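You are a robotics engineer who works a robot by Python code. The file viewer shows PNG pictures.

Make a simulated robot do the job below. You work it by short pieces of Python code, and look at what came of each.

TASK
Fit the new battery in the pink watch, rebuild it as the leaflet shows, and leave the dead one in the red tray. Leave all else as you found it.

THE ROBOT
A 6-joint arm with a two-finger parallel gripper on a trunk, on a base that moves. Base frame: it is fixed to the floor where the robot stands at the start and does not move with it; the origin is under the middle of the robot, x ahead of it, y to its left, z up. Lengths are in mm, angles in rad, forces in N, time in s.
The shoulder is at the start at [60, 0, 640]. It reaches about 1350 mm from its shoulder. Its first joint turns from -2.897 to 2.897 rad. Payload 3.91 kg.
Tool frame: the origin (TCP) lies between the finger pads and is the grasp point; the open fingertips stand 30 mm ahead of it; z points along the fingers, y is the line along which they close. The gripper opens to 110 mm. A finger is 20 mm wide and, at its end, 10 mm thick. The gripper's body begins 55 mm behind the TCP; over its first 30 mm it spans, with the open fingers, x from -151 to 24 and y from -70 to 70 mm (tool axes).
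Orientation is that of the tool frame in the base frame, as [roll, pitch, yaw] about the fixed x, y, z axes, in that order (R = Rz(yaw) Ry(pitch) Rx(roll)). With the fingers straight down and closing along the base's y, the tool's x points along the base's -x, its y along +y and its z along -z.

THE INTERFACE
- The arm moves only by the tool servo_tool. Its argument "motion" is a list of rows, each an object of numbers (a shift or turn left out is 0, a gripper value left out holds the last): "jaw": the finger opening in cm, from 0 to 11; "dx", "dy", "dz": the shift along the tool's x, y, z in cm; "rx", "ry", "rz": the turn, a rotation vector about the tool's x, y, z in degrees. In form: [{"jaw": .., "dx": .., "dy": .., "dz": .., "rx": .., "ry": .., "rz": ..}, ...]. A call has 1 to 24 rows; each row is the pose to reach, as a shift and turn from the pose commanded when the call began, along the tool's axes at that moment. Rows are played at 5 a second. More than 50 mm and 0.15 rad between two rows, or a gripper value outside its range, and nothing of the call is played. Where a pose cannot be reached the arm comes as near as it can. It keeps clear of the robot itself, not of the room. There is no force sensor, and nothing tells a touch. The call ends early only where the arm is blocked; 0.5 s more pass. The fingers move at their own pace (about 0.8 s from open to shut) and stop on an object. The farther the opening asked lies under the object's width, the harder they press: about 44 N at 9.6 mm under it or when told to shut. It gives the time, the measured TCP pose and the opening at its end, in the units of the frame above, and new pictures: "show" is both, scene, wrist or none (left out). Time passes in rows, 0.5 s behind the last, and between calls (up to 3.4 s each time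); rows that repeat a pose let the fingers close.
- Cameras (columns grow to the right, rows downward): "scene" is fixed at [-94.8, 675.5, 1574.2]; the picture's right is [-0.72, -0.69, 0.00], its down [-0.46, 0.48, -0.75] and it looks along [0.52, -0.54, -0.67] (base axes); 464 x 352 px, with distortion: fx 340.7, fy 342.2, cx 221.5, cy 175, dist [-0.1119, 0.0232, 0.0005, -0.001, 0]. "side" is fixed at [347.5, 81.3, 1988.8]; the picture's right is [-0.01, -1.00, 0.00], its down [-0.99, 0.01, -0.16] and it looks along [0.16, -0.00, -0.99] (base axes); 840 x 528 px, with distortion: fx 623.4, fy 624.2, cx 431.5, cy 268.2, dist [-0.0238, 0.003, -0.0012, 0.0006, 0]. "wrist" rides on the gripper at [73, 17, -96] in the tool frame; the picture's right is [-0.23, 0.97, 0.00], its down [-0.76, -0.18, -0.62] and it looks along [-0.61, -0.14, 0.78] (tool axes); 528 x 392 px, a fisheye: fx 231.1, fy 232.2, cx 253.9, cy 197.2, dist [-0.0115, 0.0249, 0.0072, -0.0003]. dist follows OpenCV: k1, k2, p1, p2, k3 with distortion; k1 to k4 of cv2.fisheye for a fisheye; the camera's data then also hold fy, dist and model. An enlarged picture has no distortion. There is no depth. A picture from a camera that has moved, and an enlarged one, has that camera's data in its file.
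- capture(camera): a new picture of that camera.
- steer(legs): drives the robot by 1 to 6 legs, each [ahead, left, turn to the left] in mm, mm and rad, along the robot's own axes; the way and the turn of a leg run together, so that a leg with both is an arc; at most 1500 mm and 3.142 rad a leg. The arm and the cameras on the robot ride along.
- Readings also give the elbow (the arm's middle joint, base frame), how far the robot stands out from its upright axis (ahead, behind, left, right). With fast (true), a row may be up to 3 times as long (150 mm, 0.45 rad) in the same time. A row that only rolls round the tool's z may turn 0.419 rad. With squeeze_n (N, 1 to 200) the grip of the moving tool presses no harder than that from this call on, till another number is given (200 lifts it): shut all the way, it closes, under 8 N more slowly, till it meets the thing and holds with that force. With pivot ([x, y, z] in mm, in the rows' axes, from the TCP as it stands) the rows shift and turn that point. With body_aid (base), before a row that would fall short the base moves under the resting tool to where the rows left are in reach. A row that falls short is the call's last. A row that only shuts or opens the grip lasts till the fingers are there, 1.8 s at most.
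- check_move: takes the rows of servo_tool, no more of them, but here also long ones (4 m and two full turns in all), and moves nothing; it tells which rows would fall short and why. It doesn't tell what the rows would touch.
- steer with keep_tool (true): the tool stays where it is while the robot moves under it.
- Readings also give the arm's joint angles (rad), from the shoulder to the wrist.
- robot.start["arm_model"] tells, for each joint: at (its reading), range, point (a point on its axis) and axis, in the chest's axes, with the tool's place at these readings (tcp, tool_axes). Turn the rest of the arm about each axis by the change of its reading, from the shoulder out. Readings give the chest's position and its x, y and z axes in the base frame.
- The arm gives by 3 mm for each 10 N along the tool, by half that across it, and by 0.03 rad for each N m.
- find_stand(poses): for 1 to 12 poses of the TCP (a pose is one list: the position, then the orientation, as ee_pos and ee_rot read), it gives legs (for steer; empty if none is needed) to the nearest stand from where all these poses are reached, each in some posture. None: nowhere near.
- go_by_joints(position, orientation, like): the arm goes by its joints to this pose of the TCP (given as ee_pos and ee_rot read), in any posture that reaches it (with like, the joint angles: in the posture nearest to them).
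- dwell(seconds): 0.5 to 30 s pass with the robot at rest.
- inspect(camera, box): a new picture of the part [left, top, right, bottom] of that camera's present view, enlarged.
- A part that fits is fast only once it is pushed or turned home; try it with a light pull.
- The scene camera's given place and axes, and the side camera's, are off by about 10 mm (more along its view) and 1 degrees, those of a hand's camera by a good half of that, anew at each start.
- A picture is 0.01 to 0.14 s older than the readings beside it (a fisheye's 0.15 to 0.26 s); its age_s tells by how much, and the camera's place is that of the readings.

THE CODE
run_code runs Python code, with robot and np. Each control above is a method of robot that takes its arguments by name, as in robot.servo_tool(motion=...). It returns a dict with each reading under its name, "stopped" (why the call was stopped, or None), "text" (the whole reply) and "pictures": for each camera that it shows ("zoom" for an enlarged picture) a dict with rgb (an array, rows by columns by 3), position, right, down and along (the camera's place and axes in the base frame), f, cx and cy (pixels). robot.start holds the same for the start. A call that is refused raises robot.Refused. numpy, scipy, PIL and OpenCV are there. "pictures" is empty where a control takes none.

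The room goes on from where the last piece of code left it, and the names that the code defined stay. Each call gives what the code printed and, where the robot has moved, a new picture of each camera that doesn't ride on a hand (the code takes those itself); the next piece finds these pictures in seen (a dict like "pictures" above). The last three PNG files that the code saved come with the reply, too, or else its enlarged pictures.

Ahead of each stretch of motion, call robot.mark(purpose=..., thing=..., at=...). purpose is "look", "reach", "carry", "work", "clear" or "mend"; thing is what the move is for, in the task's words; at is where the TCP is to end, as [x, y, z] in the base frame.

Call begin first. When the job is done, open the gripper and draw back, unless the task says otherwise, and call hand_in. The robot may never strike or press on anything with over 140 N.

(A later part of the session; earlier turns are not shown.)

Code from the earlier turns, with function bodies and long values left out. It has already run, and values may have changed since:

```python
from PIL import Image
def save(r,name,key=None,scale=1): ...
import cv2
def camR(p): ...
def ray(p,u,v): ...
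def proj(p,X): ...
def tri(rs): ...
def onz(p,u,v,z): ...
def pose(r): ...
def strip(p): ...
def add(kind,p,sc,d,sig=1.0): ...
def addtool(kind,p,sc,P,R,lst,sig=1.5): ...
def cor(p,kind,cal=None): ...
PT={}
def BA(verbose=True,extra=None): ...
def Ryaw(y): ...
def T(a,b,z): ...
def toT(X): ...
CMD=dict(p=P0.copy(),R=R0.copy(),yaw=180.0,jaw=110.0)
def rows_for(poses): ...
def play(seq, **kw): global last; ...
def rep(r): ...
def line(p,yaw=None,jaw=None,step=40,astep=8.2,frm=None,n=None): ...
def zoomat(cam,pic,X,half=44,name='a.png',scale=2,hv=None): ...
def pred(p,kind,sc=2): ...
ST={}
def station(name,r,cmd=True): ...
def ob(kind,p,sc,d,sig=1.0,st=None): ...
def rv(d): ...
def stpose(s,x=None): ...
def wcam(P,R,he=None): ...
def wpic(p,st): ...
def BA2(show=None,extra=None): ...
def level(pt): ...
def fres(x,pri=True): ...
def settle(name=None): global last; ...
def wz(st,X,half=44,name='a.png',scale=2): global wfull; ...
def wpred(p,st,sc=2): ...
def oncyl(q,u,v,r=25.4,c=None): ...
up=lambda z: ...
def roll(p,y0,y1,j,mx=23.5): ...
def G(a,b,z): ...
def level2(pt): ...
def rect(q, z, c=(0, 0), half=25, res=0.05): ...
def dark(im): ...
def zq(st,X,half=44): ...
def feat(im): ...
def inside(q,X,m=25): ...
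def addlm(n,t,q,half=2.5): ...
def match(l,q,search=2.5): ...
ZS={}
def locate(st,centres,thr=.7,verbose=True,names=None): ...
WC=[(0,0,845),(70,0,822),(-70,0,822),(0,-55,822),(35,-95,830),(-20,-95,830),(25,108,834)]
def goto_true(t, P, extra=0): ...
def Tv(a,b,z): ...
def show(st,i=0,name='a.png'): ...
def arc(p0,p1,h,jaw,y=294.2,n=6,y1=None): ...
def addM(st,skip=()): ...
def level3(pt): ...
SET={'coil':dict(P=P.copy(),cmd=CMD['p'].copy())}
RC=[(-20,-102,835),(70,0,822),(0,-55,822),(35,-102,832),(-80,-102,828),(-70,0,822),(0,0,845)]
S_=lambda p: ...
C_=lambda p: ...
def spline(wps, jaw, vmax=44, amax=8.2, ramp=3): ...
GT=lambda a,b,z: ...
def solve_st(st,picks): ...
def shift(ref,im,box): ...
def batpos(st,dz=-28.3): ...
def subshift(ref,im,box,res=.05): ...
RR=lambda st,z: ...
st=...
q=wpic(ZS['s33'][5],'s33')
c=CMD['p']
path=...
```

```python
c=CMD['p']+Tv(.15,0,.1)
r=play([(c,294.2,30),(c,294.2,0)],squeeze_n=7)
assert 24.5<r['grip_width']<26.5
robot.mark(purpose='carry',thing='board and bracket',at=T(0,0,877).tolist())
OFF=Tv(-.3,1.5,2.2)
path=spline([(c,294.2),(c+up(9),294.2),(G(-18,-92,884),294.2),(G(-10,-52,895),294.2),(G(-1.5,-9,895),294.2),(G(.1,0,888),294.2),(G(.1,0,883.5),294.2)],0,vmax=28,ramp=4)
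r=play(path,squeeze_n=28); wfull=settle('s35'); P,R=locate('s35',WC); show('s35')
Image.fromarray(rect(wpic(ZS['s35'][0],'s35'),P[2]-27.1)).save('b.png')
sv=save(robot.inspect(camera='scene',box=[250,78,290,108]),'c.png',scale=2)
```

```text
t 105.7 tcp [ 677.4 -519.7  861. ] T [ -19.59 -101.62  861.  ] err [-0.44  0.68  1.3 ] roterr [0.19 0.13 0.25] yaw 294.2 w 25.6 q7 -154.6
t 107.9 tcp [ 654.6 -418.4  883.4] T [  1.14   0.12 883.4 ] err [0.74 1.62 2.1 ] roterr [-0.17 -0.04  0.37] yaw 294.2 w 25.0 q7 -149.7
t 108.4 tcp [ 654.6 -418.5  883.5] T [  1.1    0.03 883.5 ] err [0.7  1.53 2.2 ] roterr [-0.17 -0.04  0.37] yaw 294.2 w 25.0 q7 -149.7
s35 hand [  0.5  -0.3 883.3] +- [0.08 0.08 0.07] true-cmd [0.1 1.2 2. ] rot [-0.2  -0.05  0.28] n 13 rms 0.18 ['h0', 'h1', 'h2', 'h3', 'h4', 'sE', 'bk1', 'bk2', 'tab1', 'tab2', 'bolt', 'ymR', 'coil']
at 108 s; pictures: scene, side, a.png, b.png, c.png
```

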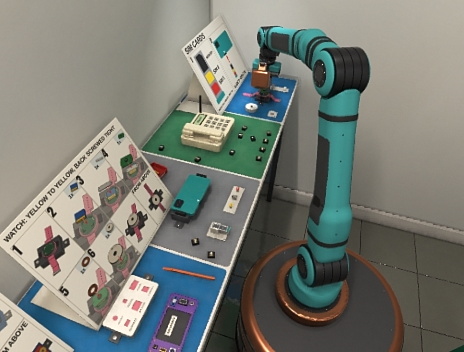

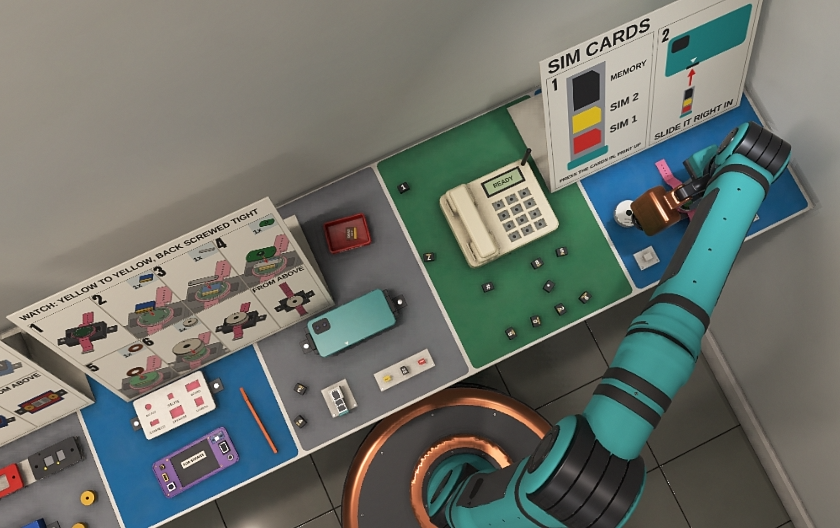

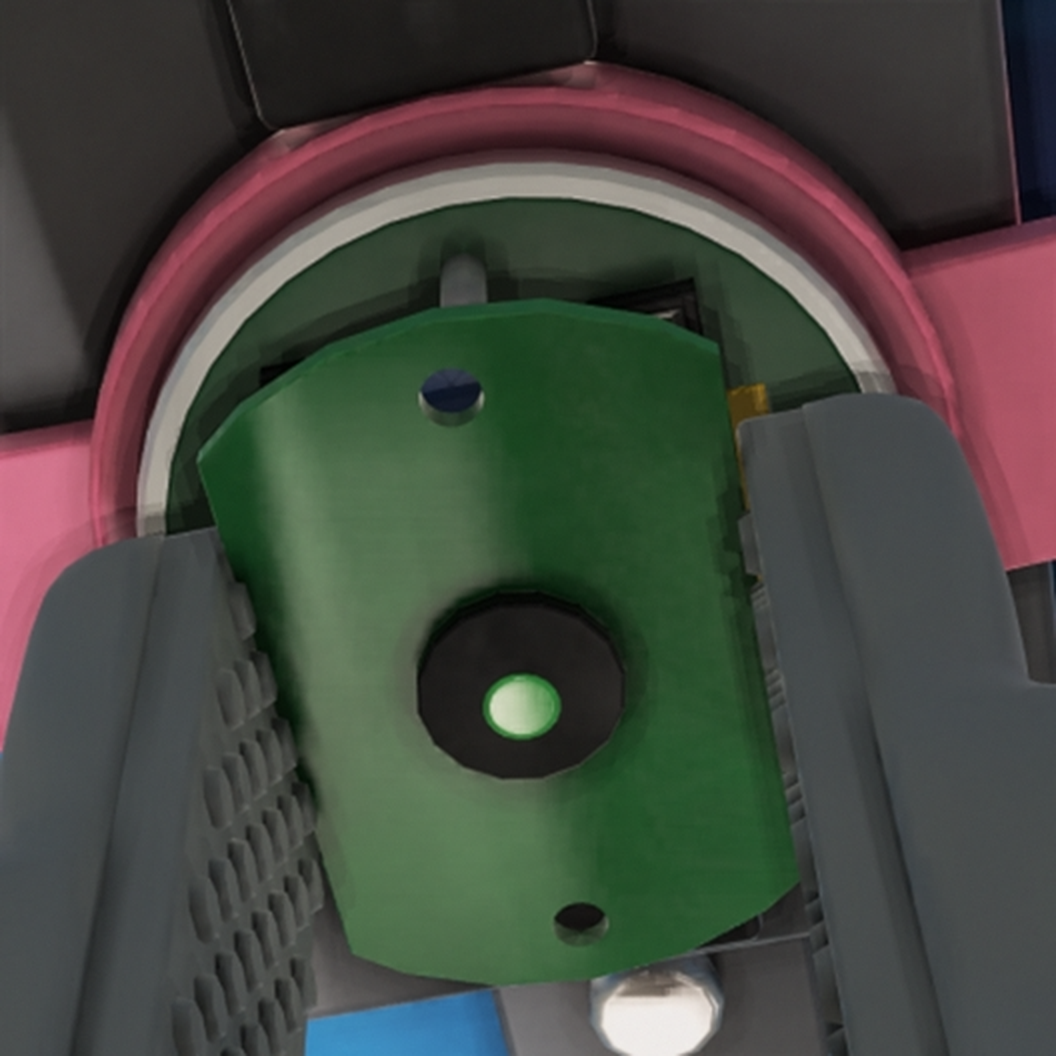

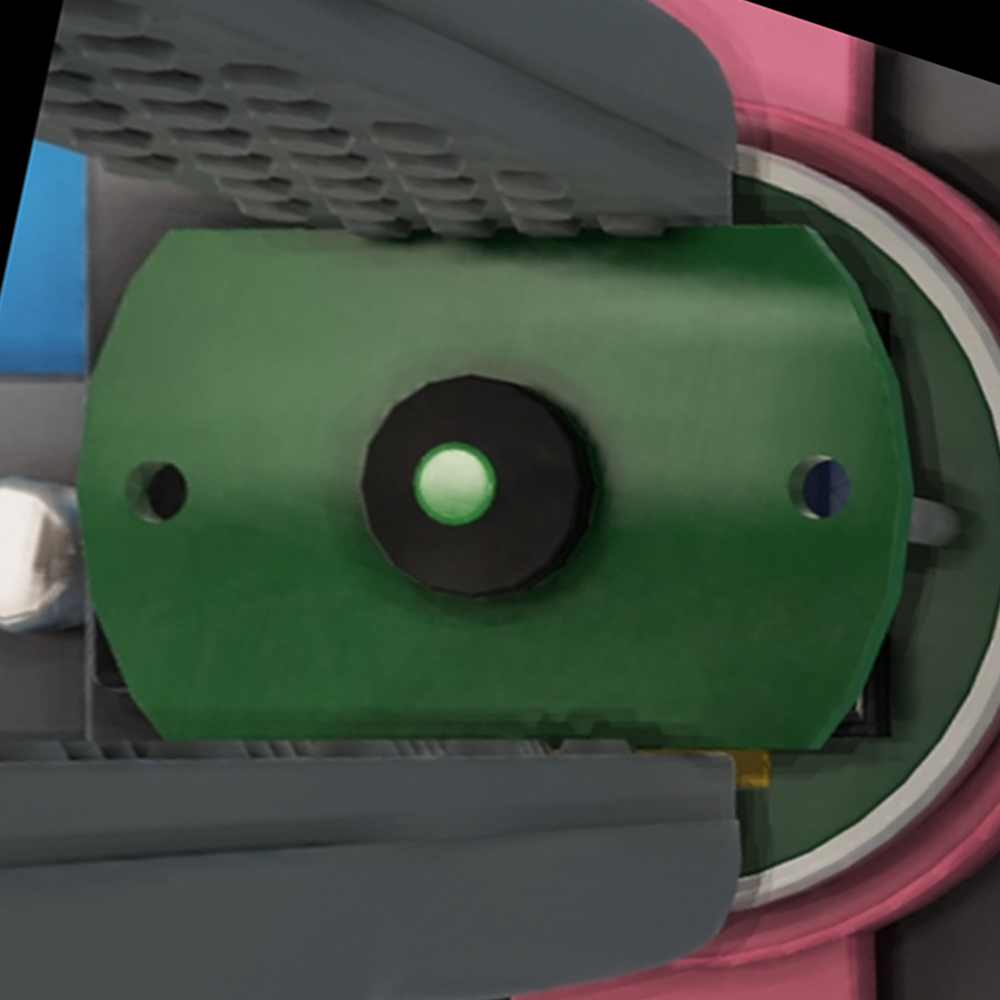

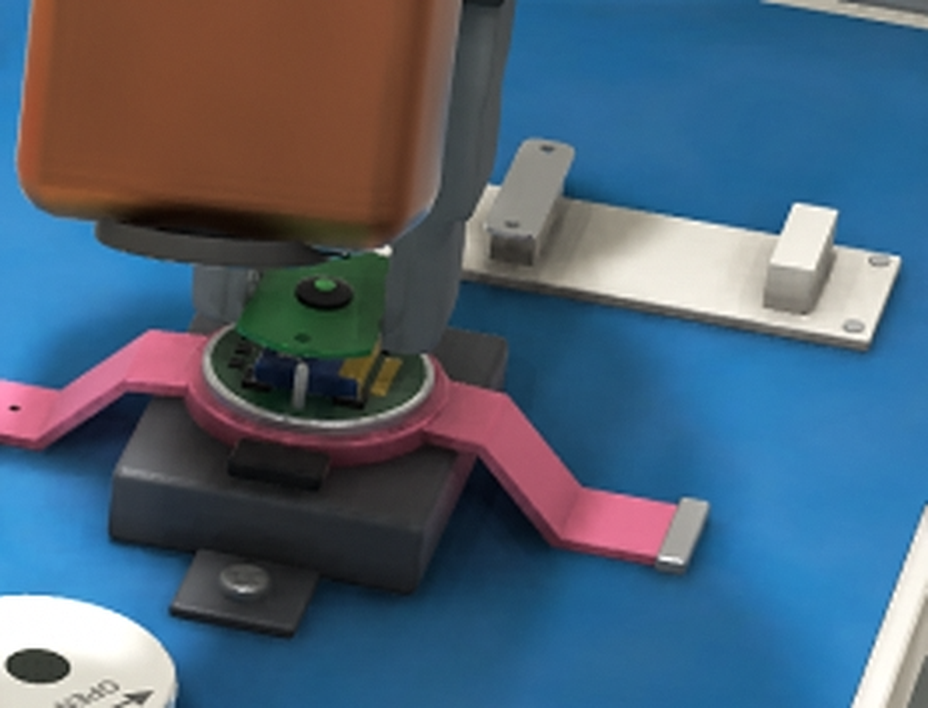

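```python
robot.mark(purpose='mend',thing='board',at=T(-74.9,-102.4,860.2).tolist())
OFF=Tv(-.4,1.3,2.2); c=CMD['p']
path=spline([(c,294.2),(c+up(6),294.2),(G(-10,-14,894),294.2),(G(-40,-55,893),294.2),(G(-69,-95,880),294.2),(G(-74.9,-102.3,870),294.2),(G(-74.9,-102.3,862),294.2)],0,vmax=30,ramp=3)
r=play(path+[(G(-74.9,-102.3,859.6),294.2,0)],squeeze_n=15)
RC3=[(-75,-102,835),(-20,-102,833),(35,-102,834),(0,-55,822),(-70,0,822)]
wfull=settle('s36'); P,R=locate('s36',RC3); show('s36'); show('s36',1,'b.png')
sv=save(robot.inspect(camera='scene',box=[255,75,300,108]),'c.png',scale=2)
```

```text
t 110.2 tcp [ 626.5 -542.7  860.9] T [ -75.44 -101.73  860.9 ] err [-0.94  1.87  3.5 ] roterr [-0.12 -0.02  0.37] yaw 294.2 w 25.3 q7 -158.3
t 110.7 tcp [ 626.9 -543.   860.7] T [ -75.2  -102.17  860.7 ] err [-0.7   1.43  3.3 ] roterr [-0.12 -0.02  0.37] yaw 294.2 w 25.3 q7 -158.3
s36 hand [ -74.65 -101.24  861.13] +- [0.63 0.47 0.43] true-cmd [-0.15  2.36  3.73] rot [0.07 0.64 0.03] n 5 rms 0.39 ['h0', 'h1', 'h2', 'h3', 'bk2']
at 111 s; pictures: scene, side, a.png, b.png, c.png
```

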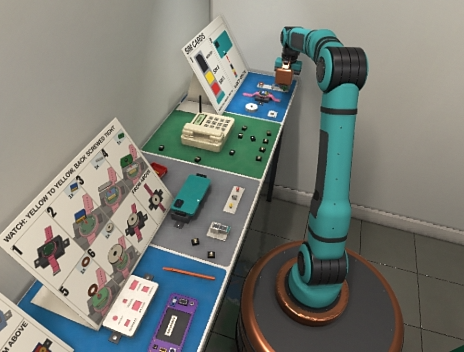

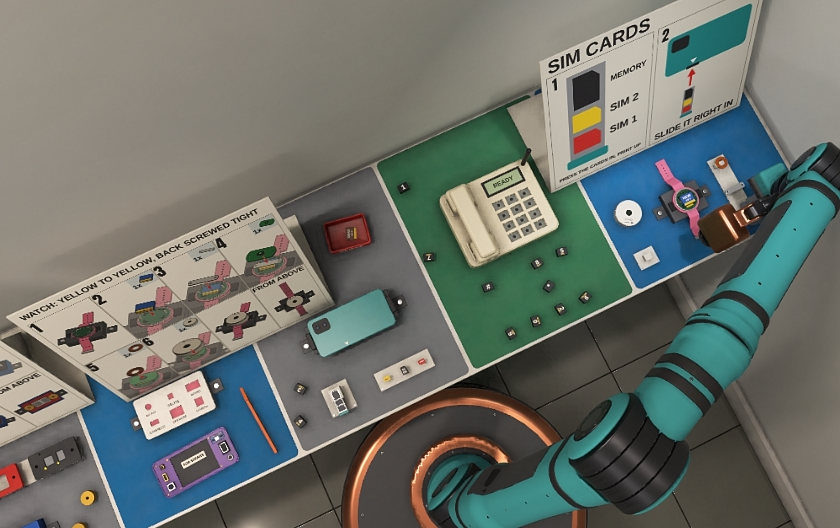

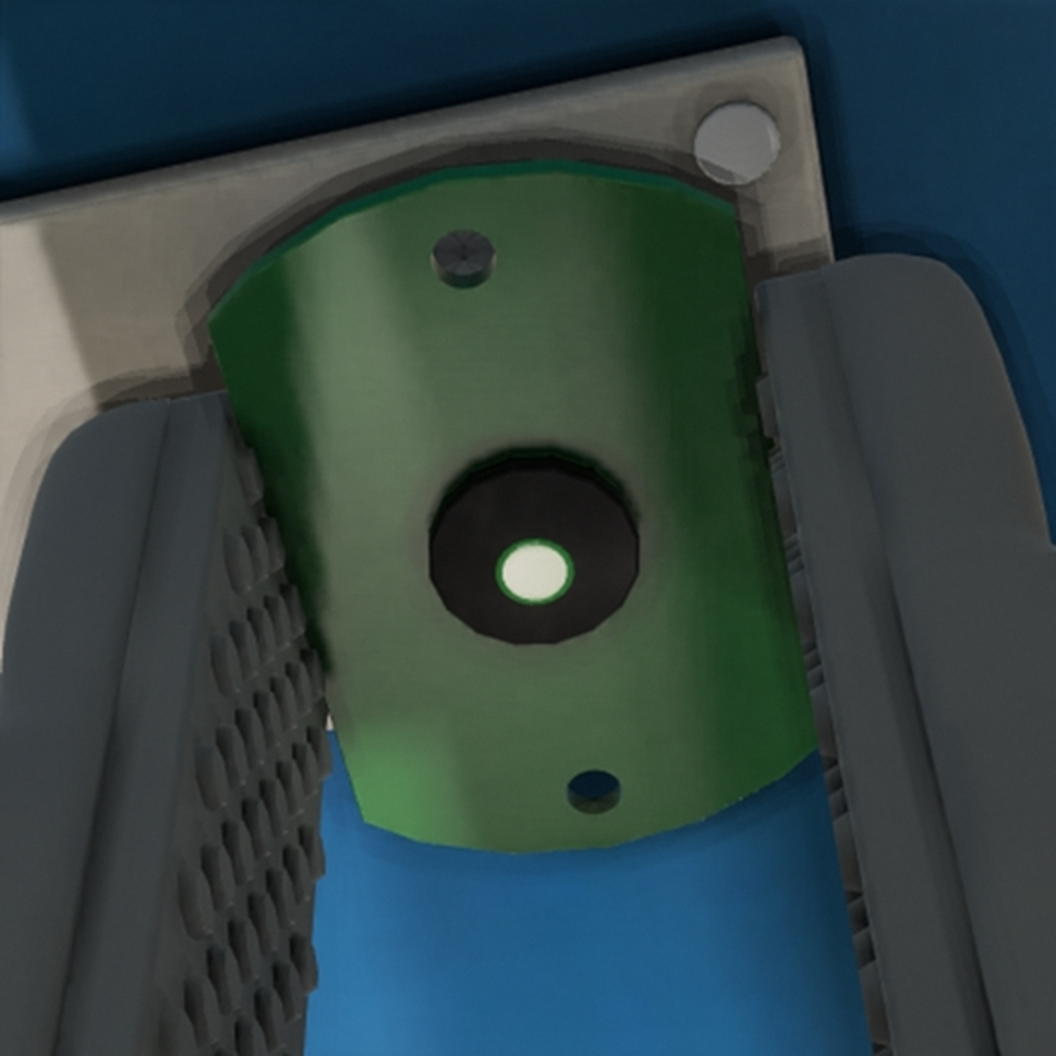

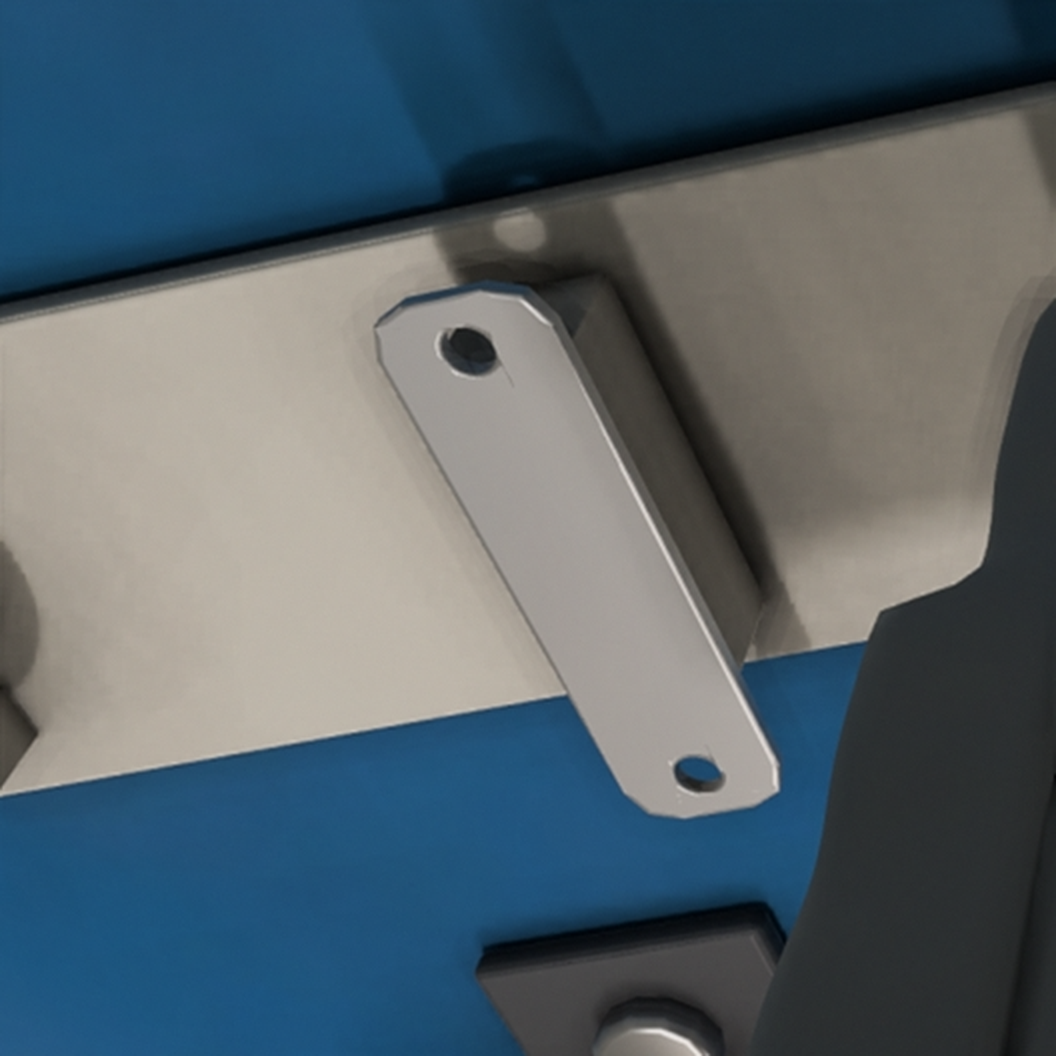

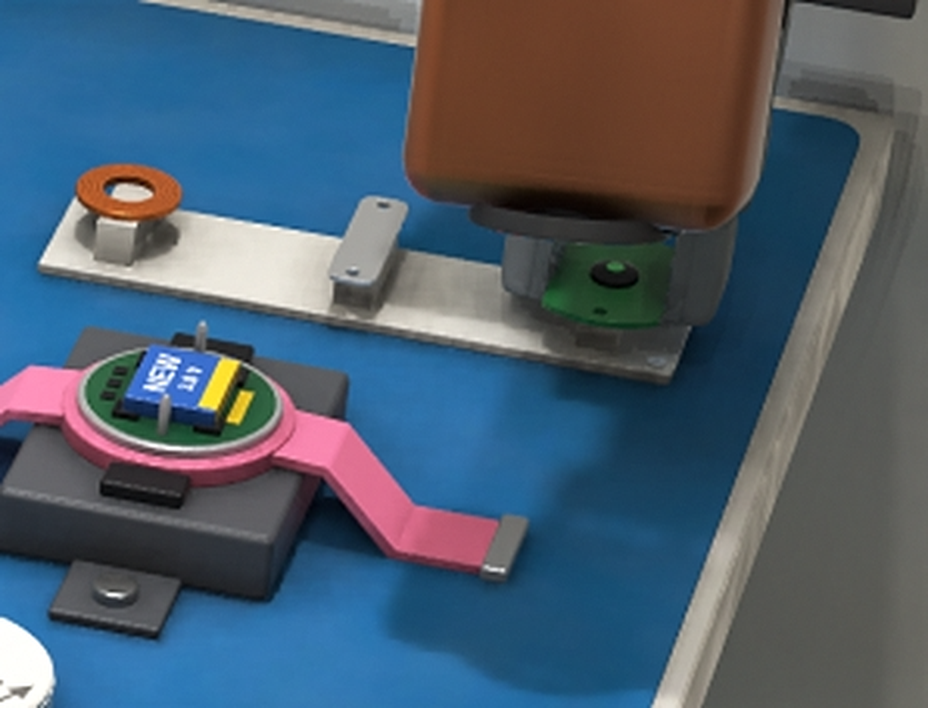

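```python
ST['s36']['M']=[m for m in ST['s36']['M'] if m[4]!='bk2']; ST['s36']['x']=np.zeros(6)
P,R=solve_st('s36',[(ZS['s36'][0],np.array([737,143])/2-.25,PT['scr2'])])
SET['board2']=dict(P=P.copy(),cmd=CMD['p'].copy())
Image.fromarray(rect(wpic(ZS['s36'][1],'s36'),833.35,(-20,-101))).save('b.png')
robot.mark(purpose='clear',thing='board',at=T(-75,-102,875).tolist())
c=CMD['p']+up(.5); r=play([(c,294.2,0),(c,294.2,34)])
robot.mark(purpose='reach',thing='bracket',at=T(-20,-101,862.5).tolist())
OFF=Tv(-.4,1.3,2.2)
path=spline([(c,294.2),(c+up(9),294.2),(G(-66,-102,876),294.2),(G(-47,-101.5,878),294.2),(G(-26,-101,875),294.2),(G(-19.9,-101,867.5),294.2)],34,vmax=22,ramp=3)
path=[(p,y,34 if toT(p+OFF)[0]<-66 else 22) for p,y,j in path]
print([(toT(p+OFF).round(0).tolist(),j) for p,y,j in path])
r=play(path); wfull=settle('s37'); P,R=locate('s37',RC); show('s37')
```

```text
s36 [ -75.19 -102.36  860.53] true-cmd [-0.69  1.24  3.13] rot [-0.14  0.06  0.27] [-0.1 -0.1 -0.1 -0.  -0.1 -0.   0.  -0.   0.1  0.1]
t 111.4 tcp [ 627.9 -543.4  860.7] T [ -74.45 -102.95  860.7 ] err [0.05 0.65 2.8 ] roterr [ 0.07 -0.01  0.25] yaw 294.2 w 34.0 q7 -158.3
[([-75.0, -102.0, 866.0], 34), ([-69.0, -102.0, 875.0], 34), ([-51.0, -102.0, 878.0], 22), ([-34.0, -101.0, 877.0], 22), ([-23.0, -101.0, 873.0], 22), ([-20.0, -101.0, 868.0], 22)]
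t 113.1 tcp [ 676.5 -520.4  868.2] T [ -20.7  -101.89  868.2 ] err [-1.2   0.41  2.9 ] roterr [0.1  0.33 0.25] yaw 294.2 w 22.1 q7 -154.5
t 113.6 tcp [ 676.6 -520.3  868.2] T [ -20.57 -101.84  868.2 ] err [-1.07  0.46  2.9 ] roterr [0.15 0.23 0.25] yaw 294.2 w 22.1 q7 -154.5
s37 hand [ -19.6  -101.94  867.86] +- [0.57 0.68 0.69] true-cmd [-0.1   0.36  2.56] rot [0.22 0.14 0.24] n 1 rms 0.04 ['bk2']
at 114 s; pictures: scene, side, b.png, a.png
```

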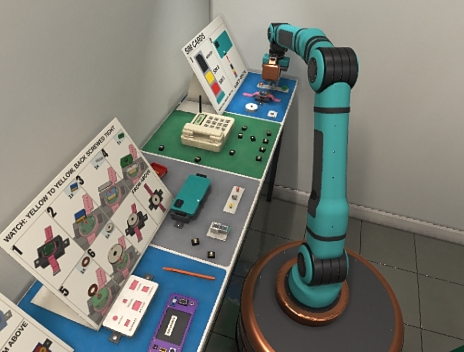

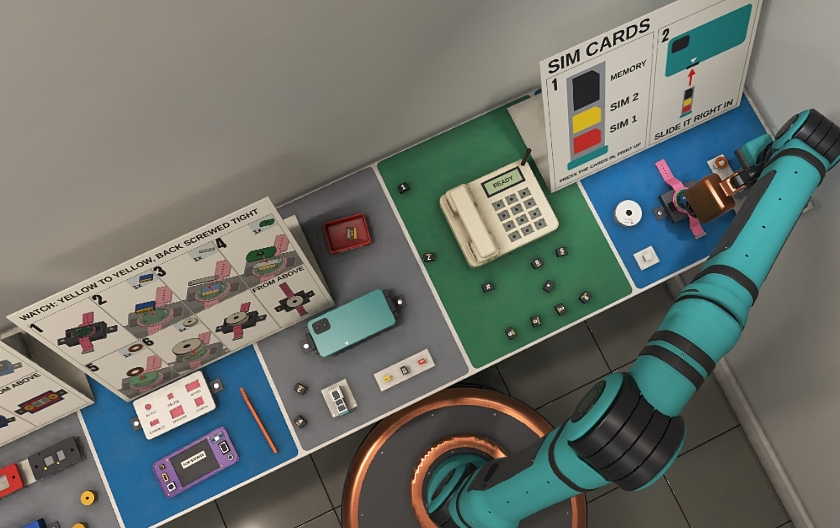

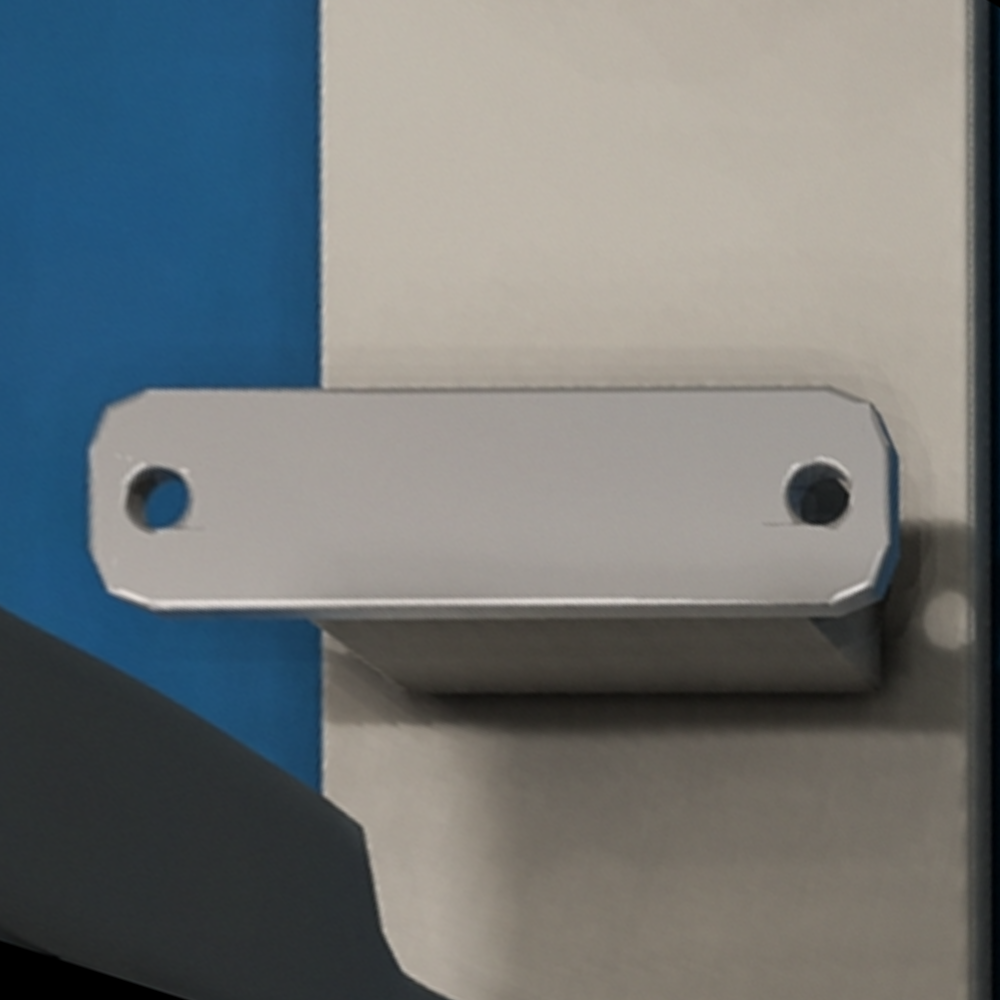

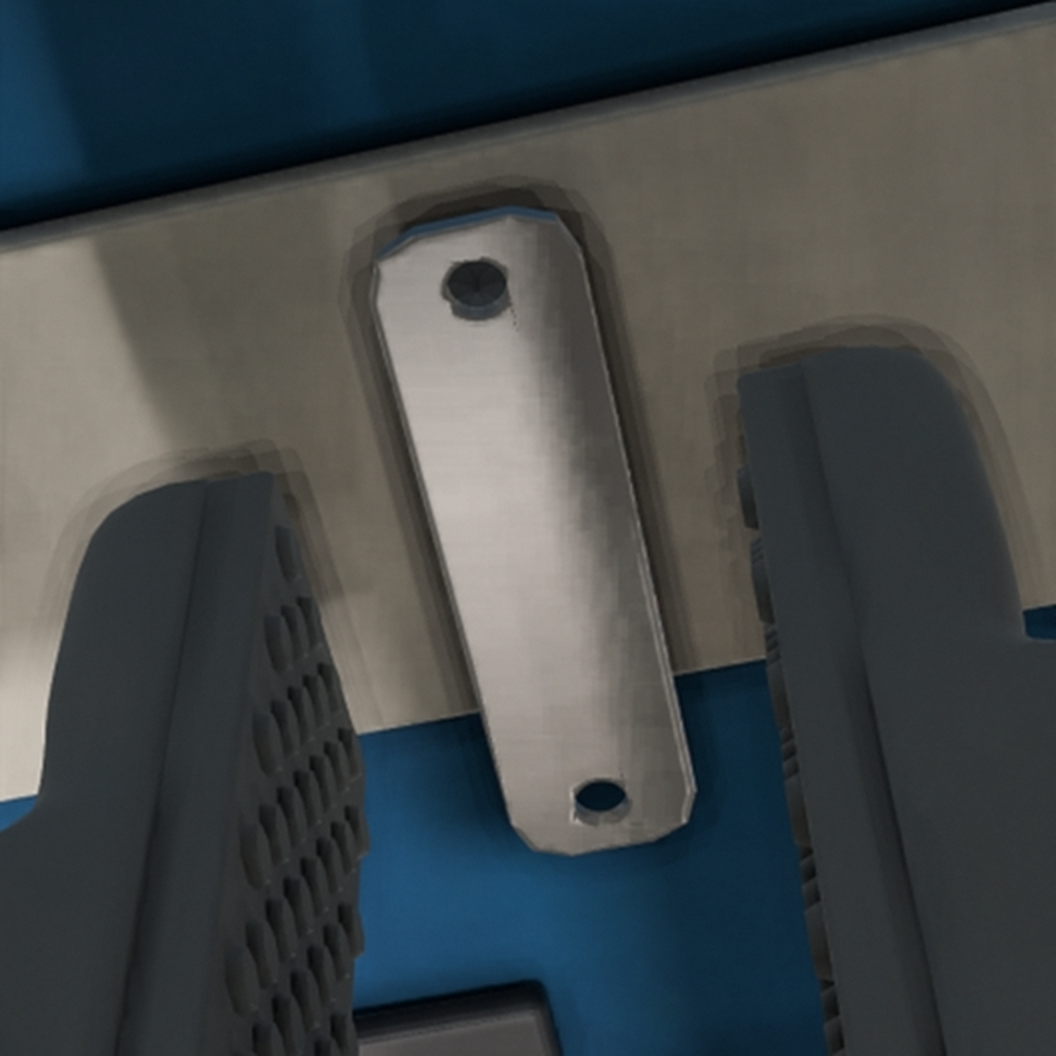

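```python
ims=[rect(wpic(ZS['s37'][3],'s37'),834.75,(35.6,-102),15),rect(wpic(ZS['s33'][4],'s33'),834.75,(35.6,-102),15),rect(wpic(ZS['s37'][4],'s37'),822.5,(-85,-110),15),
     rect(wpic(ZS['s12'][4],'s12'),822.5,(-85,-110),15),rect(wpic(ZS['s37'][2],'s37'),824.55,(0,-50),15),rect(wpic(ZS['s9'][3],'s9'),824.55,(0,-50),15)]
Image.fromarray(np.vstack([np.hstack(ims[0::2]),np.hstack(ims[1::2])])).save('a.png')
g=(np.arange(600)+.5)*.05-15; rr_=np.hypot(*np.meshgrid(g,g))
def ringfit(im):
    d=dark(im); best=[]
    prof=lambda r: -sum(np.exp(-((r-r0)/.1)**2) for r0 in(7.15,8.35,9.55,10.75))
    tpl=(prof(rr_)*((rr_>6.4)&(rr_<11.3)))[60:-60,60:-60].astype('f4'); c=cv2.matchTemplate(d.astype('f4'),tpl,cv2.TM_CCOEFF_NORMED)
    i,j=np.unravel_index(c.argmax(),c.shape); f=lambda a,b,c_: .5*(a-c_)/(a-2*b+c_)
    return np.array([-(i+f(c[i-1,j],c[i,j],c[i+1,j])-60)*.05,-(j+f(c[i,j-1],c[i,j],c[i,j+1])-60)*.05]),c.max()
for st,i in(('s33',4),('s28',4),('s35',4),('s37',3),('s34',3),('s17',3),('s36',2)): print(st,ringfit(rect(wpic(ZS[st][i],st),834.75,(35.6,-102),15)))
print('orig',ringfit(rect(wpic(ZS['s9'][0],'s9'),852.3,(0,0),15)))
```

```text
s33 (array([-0.02, -0.01]), np.float32(0.635677))
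s28 (array([-0.12,  0.06]), np.float32(0.6433327))
s35 (array([-0.02,  0.05]), np.float32(0.6395096))
s37 (array([ 0.29, -0.19]), np.float32(0.5533226))
s34 (array([-0.19, -0.11]), np.float32(0.6088989))
s17 (array([ 0.21, -0.22]), np.float32(0.6071074))
s36 (array([-0.13, -0.34]), np.float32(0.5443643))
orig (array([-0.09,  0.01]), np.float32(0.5224112))
at 114 s; pictures: a.png
```

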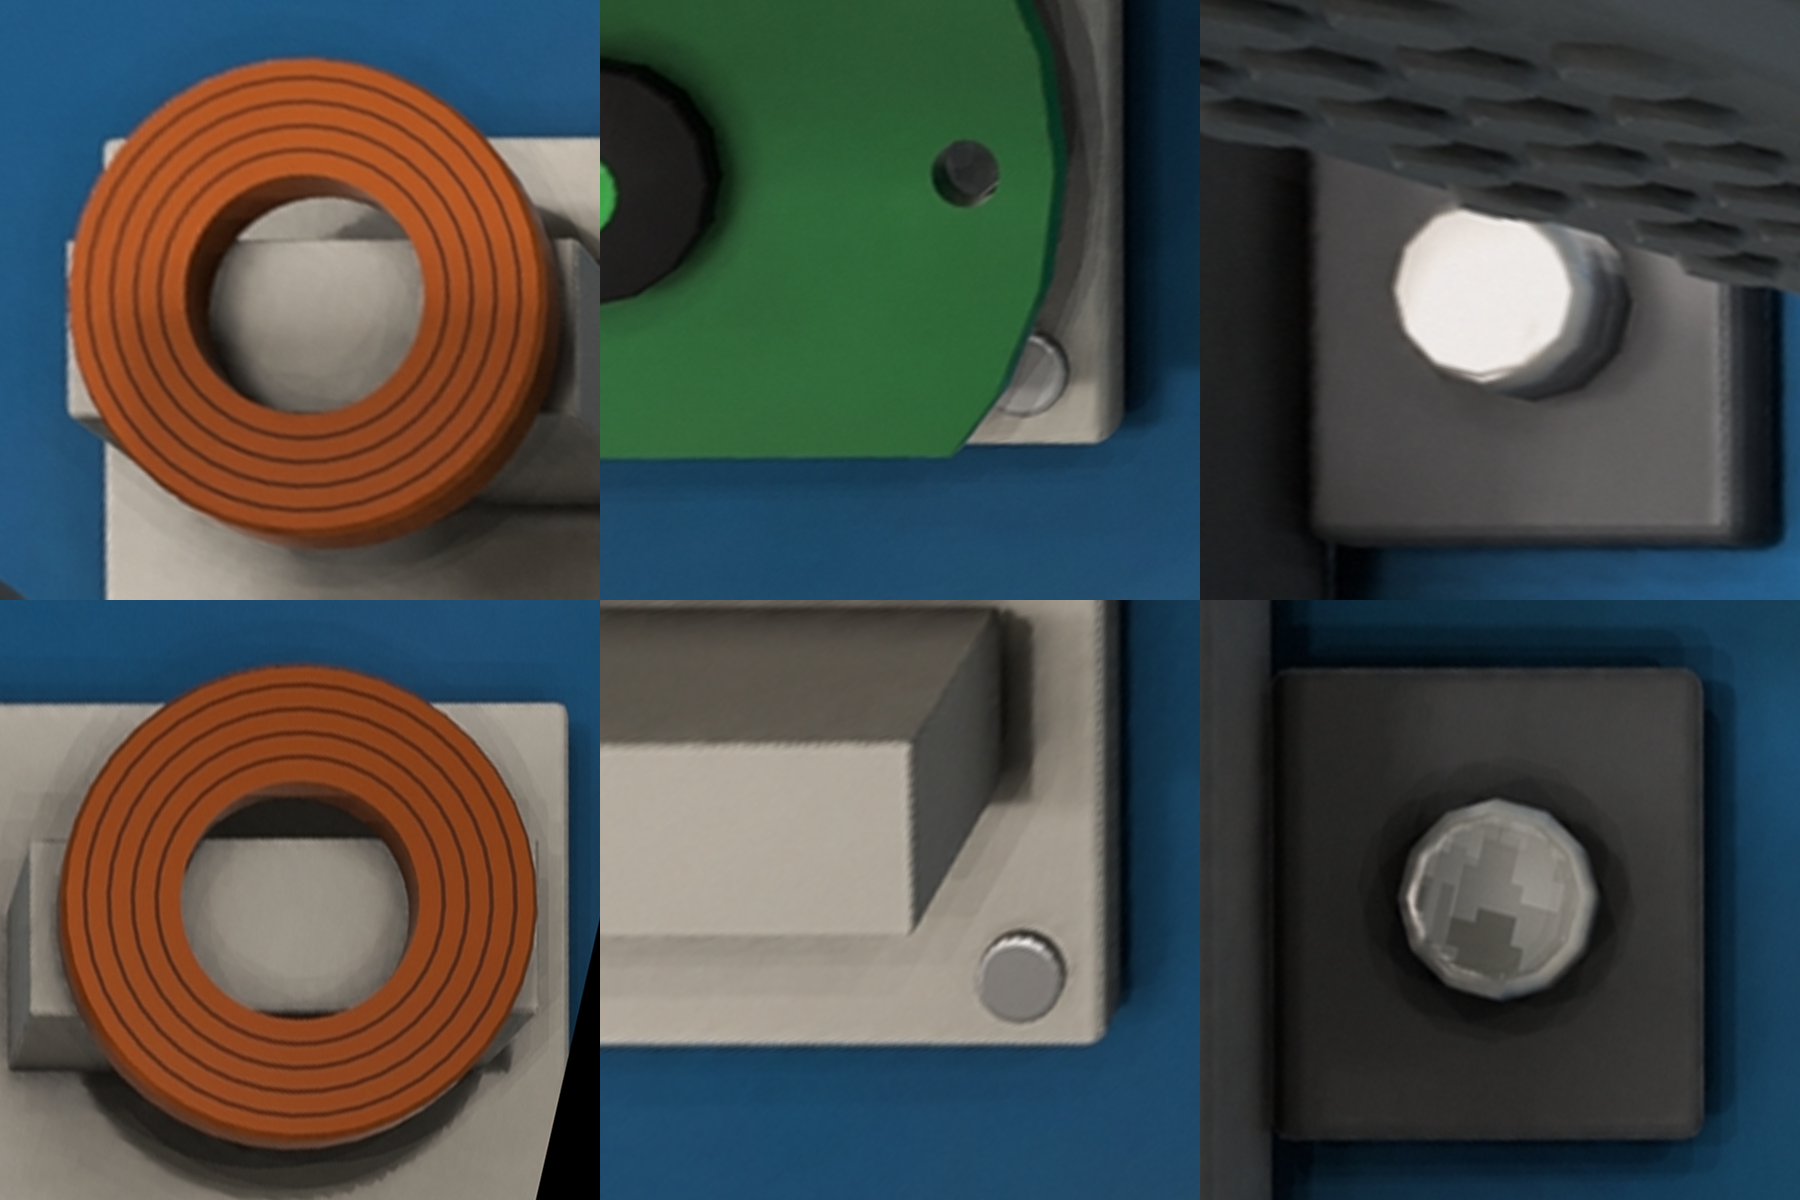

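```python
def pk(st,i,app,true): return (ZS[st][i],proj(wpic(ZS[st][i],st),T(*app)),T(*true))
def coilpk(st,i):
    d,s=ringfit(rect(wpic(ZS[st][i],st),834.75,(35.6,-102),15)); return pk(st,i,(35.6+d[0],-102+d[1],834.75),(35.55,-101.97,834.75))
ST['s37']['M']=[]
P,R=solve_st('s37',[coilpk('s37',3),pk('s37',4,(-88.72,-116.28,822.5),(-88.85,-116.08,822.5)),pk('s37',2,(0.3,-49.2,824.9),(0.07,-49.1,824.9))][:2])
q0,q4=wpic(ZS['s37'][0],'s37'),wpic(ZS['s37'][4],'s37')
BR=rect(q0,833.45,(-20,-101)); Image.fromarray(BR).save('b.png')
addlm('brR',(-19.85,-117,833.45),q0,3); addlm('brL',(-19.85,-84,833.45),q0,3)
addlm('bdH',(-75,-118.3,833.6),q4,2.5); addlm('bdH2',(-75,-85.3,833.6),q4,2.5); addlm('bdD',(-75,-101.8,836.3),q4,2.5); addlm('plc',(-91,-118.5,822.4),q4,2.2); addlm('coil2',(35.55,-102,834.75),wpic(ZS['s37'][3],'s37'),9)
REST=['brR','brL','bdH','bdH2','bdD','plc','coil2']
OFF=Tv(-.3,1.0,2.3)
g=G(-19.75,-100.7,862.5); c=CMD['p']
r=play([(c*.3+g*.7,294.2,17),(g,294.2,17)]); wfull=settle('s38'); P,R=locate('s38',RC,names=REST); show('s38')
```

```text
s37 [ -19.83 -101.63  867.67] true-cmd [-0.33  0.67  2.37] rot [0.23 0.14 0.26] [ 0.   0.  -0.1 -0. ]
t 114.3 tcp [ 677.4 -518.7  862.1] T [ -19.18 -100.71  862.1 ] err [0.27 0.99 1.9 ] roterr [0.15 0.23 0.25] yaw 294.2 w 18.2 q7 -154.4
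t 114.8 tcp [ 677.3 -518.6  862.3] T [ -19.23 -100.58  862.3 ] err [0.22 1.12 2.1 ] roterr [-0.12 -0.02  0.14] yaw 294.2 w 18.2 q7 -154.4
s38 hand [ -19.4  -100.61  862.49] +- [0.06 0.07 0.08] true-cmd [0.05 1.09 2.29] rot [-0.05  0.01  0.2 ] n 7 rms 0.23 ['brR', 'brL', 'bdH', 'bdH2', 'bdD', 'plc', 'coil2']
at 115 s; pictures: scene, side, b.png, a.png
```

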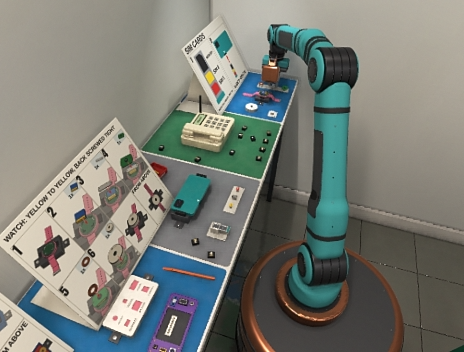

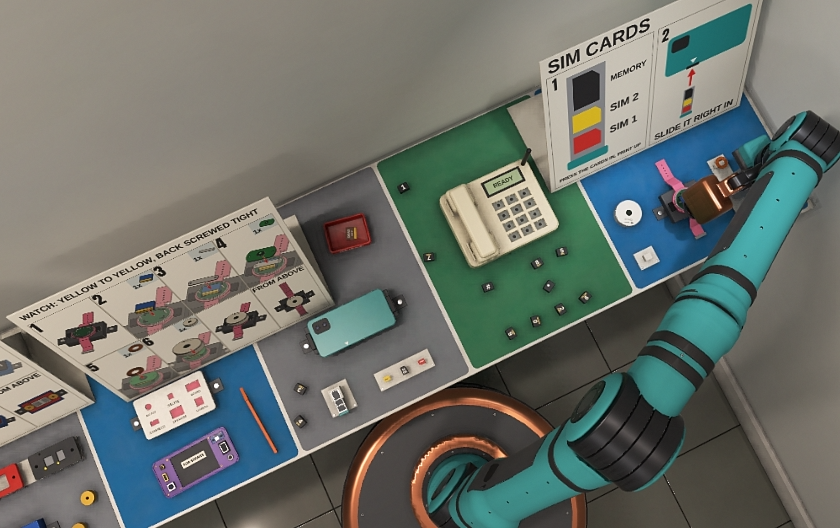

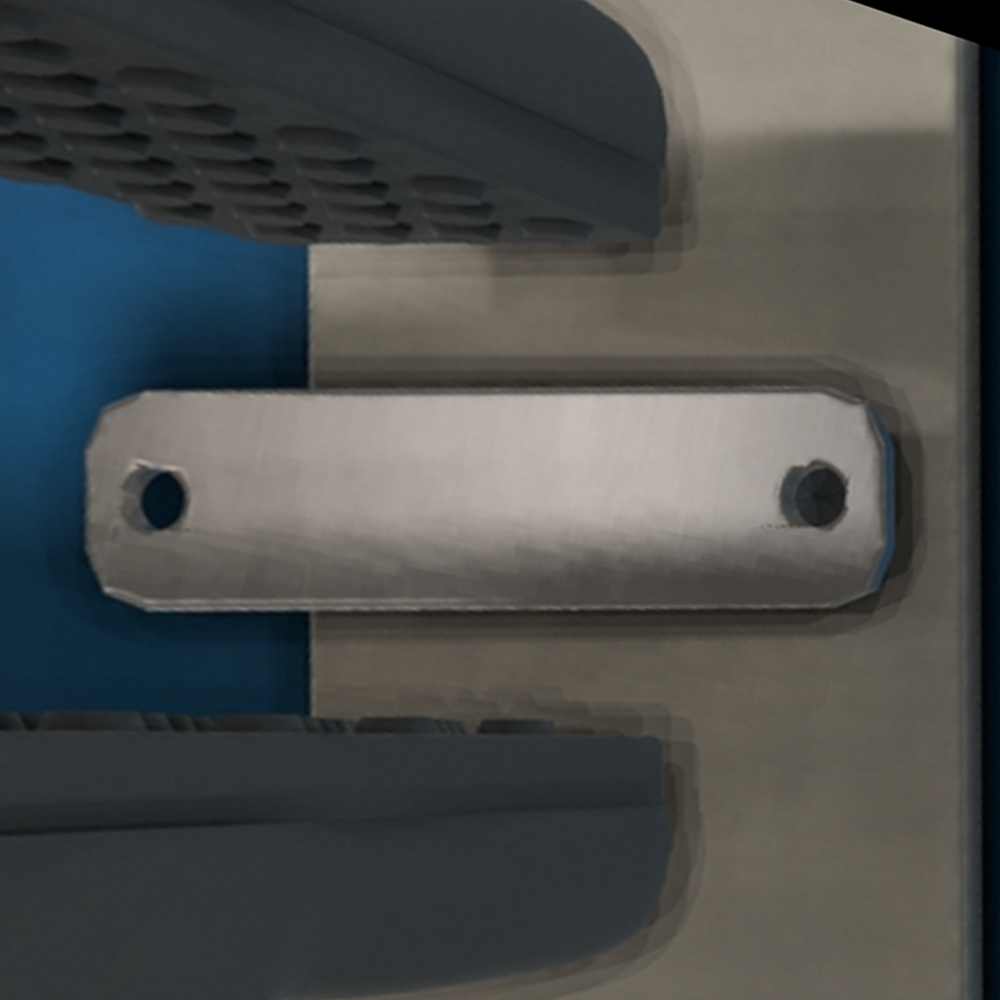

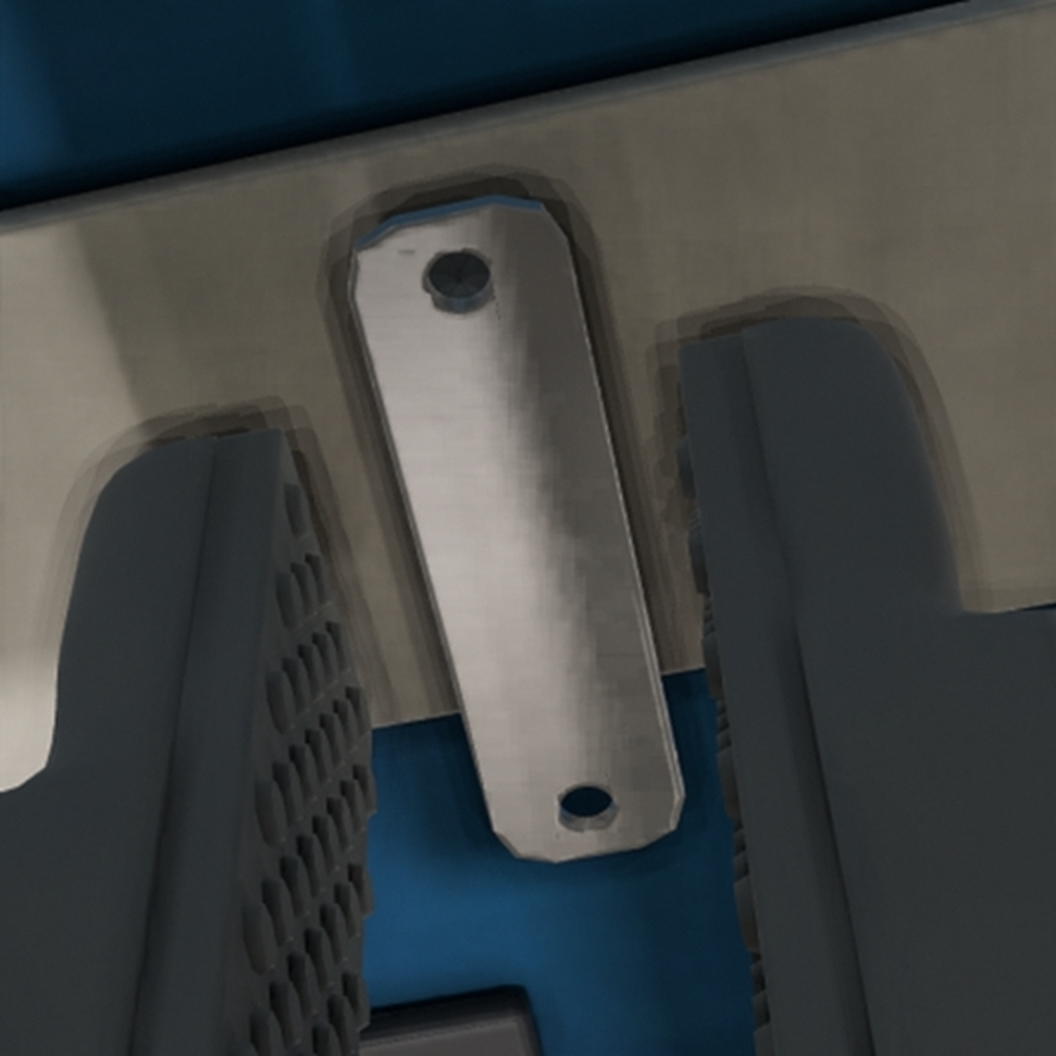

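```python
c=CMD['p']+Tv(-.25,.1,-.2)
r=play([(c,294.2,14),(c,294.2,0)],squeeze_n=7)
wfull=settle('s39'); P,R=locate('s39',RC,names=REST[2:]); show('s39')
Image.fromarray(rect(wpic(ZS['s39'][0],'s39'),833.45,(-20,-101))).save('b.png')
```

```text
t 115.8 tcp [ 677.2 -518.5  861.8] T [ -19.28 -100.44  861.8 ] err [0.42 1.16 1.8 ] roterr [-0.01  0.16  0.25] yaw 294.2 w 10.6 q7 -154.4
t 116.3 tcp [ 677.2 -518.5  861.8] T [ -19.28 -100.44  861.8 ] err [0.42 1.16 1.8 ] roterr [-0.01  0.16  0.25] yaw 294.2 w 10.6 q7 -154.4
s39 hand [ -19.32 -100.31  862.49] +- [0.08 0.07 0.09] true-cmd [0.38 1.29 2.49] rot [0.07 0.14 0.27] n 5 rms 0.12 ['bdH', 'bdH2', 'bdD', 'plc', 'coil2']
at 116 s; pictures: scene, side, a.png, b.png
```

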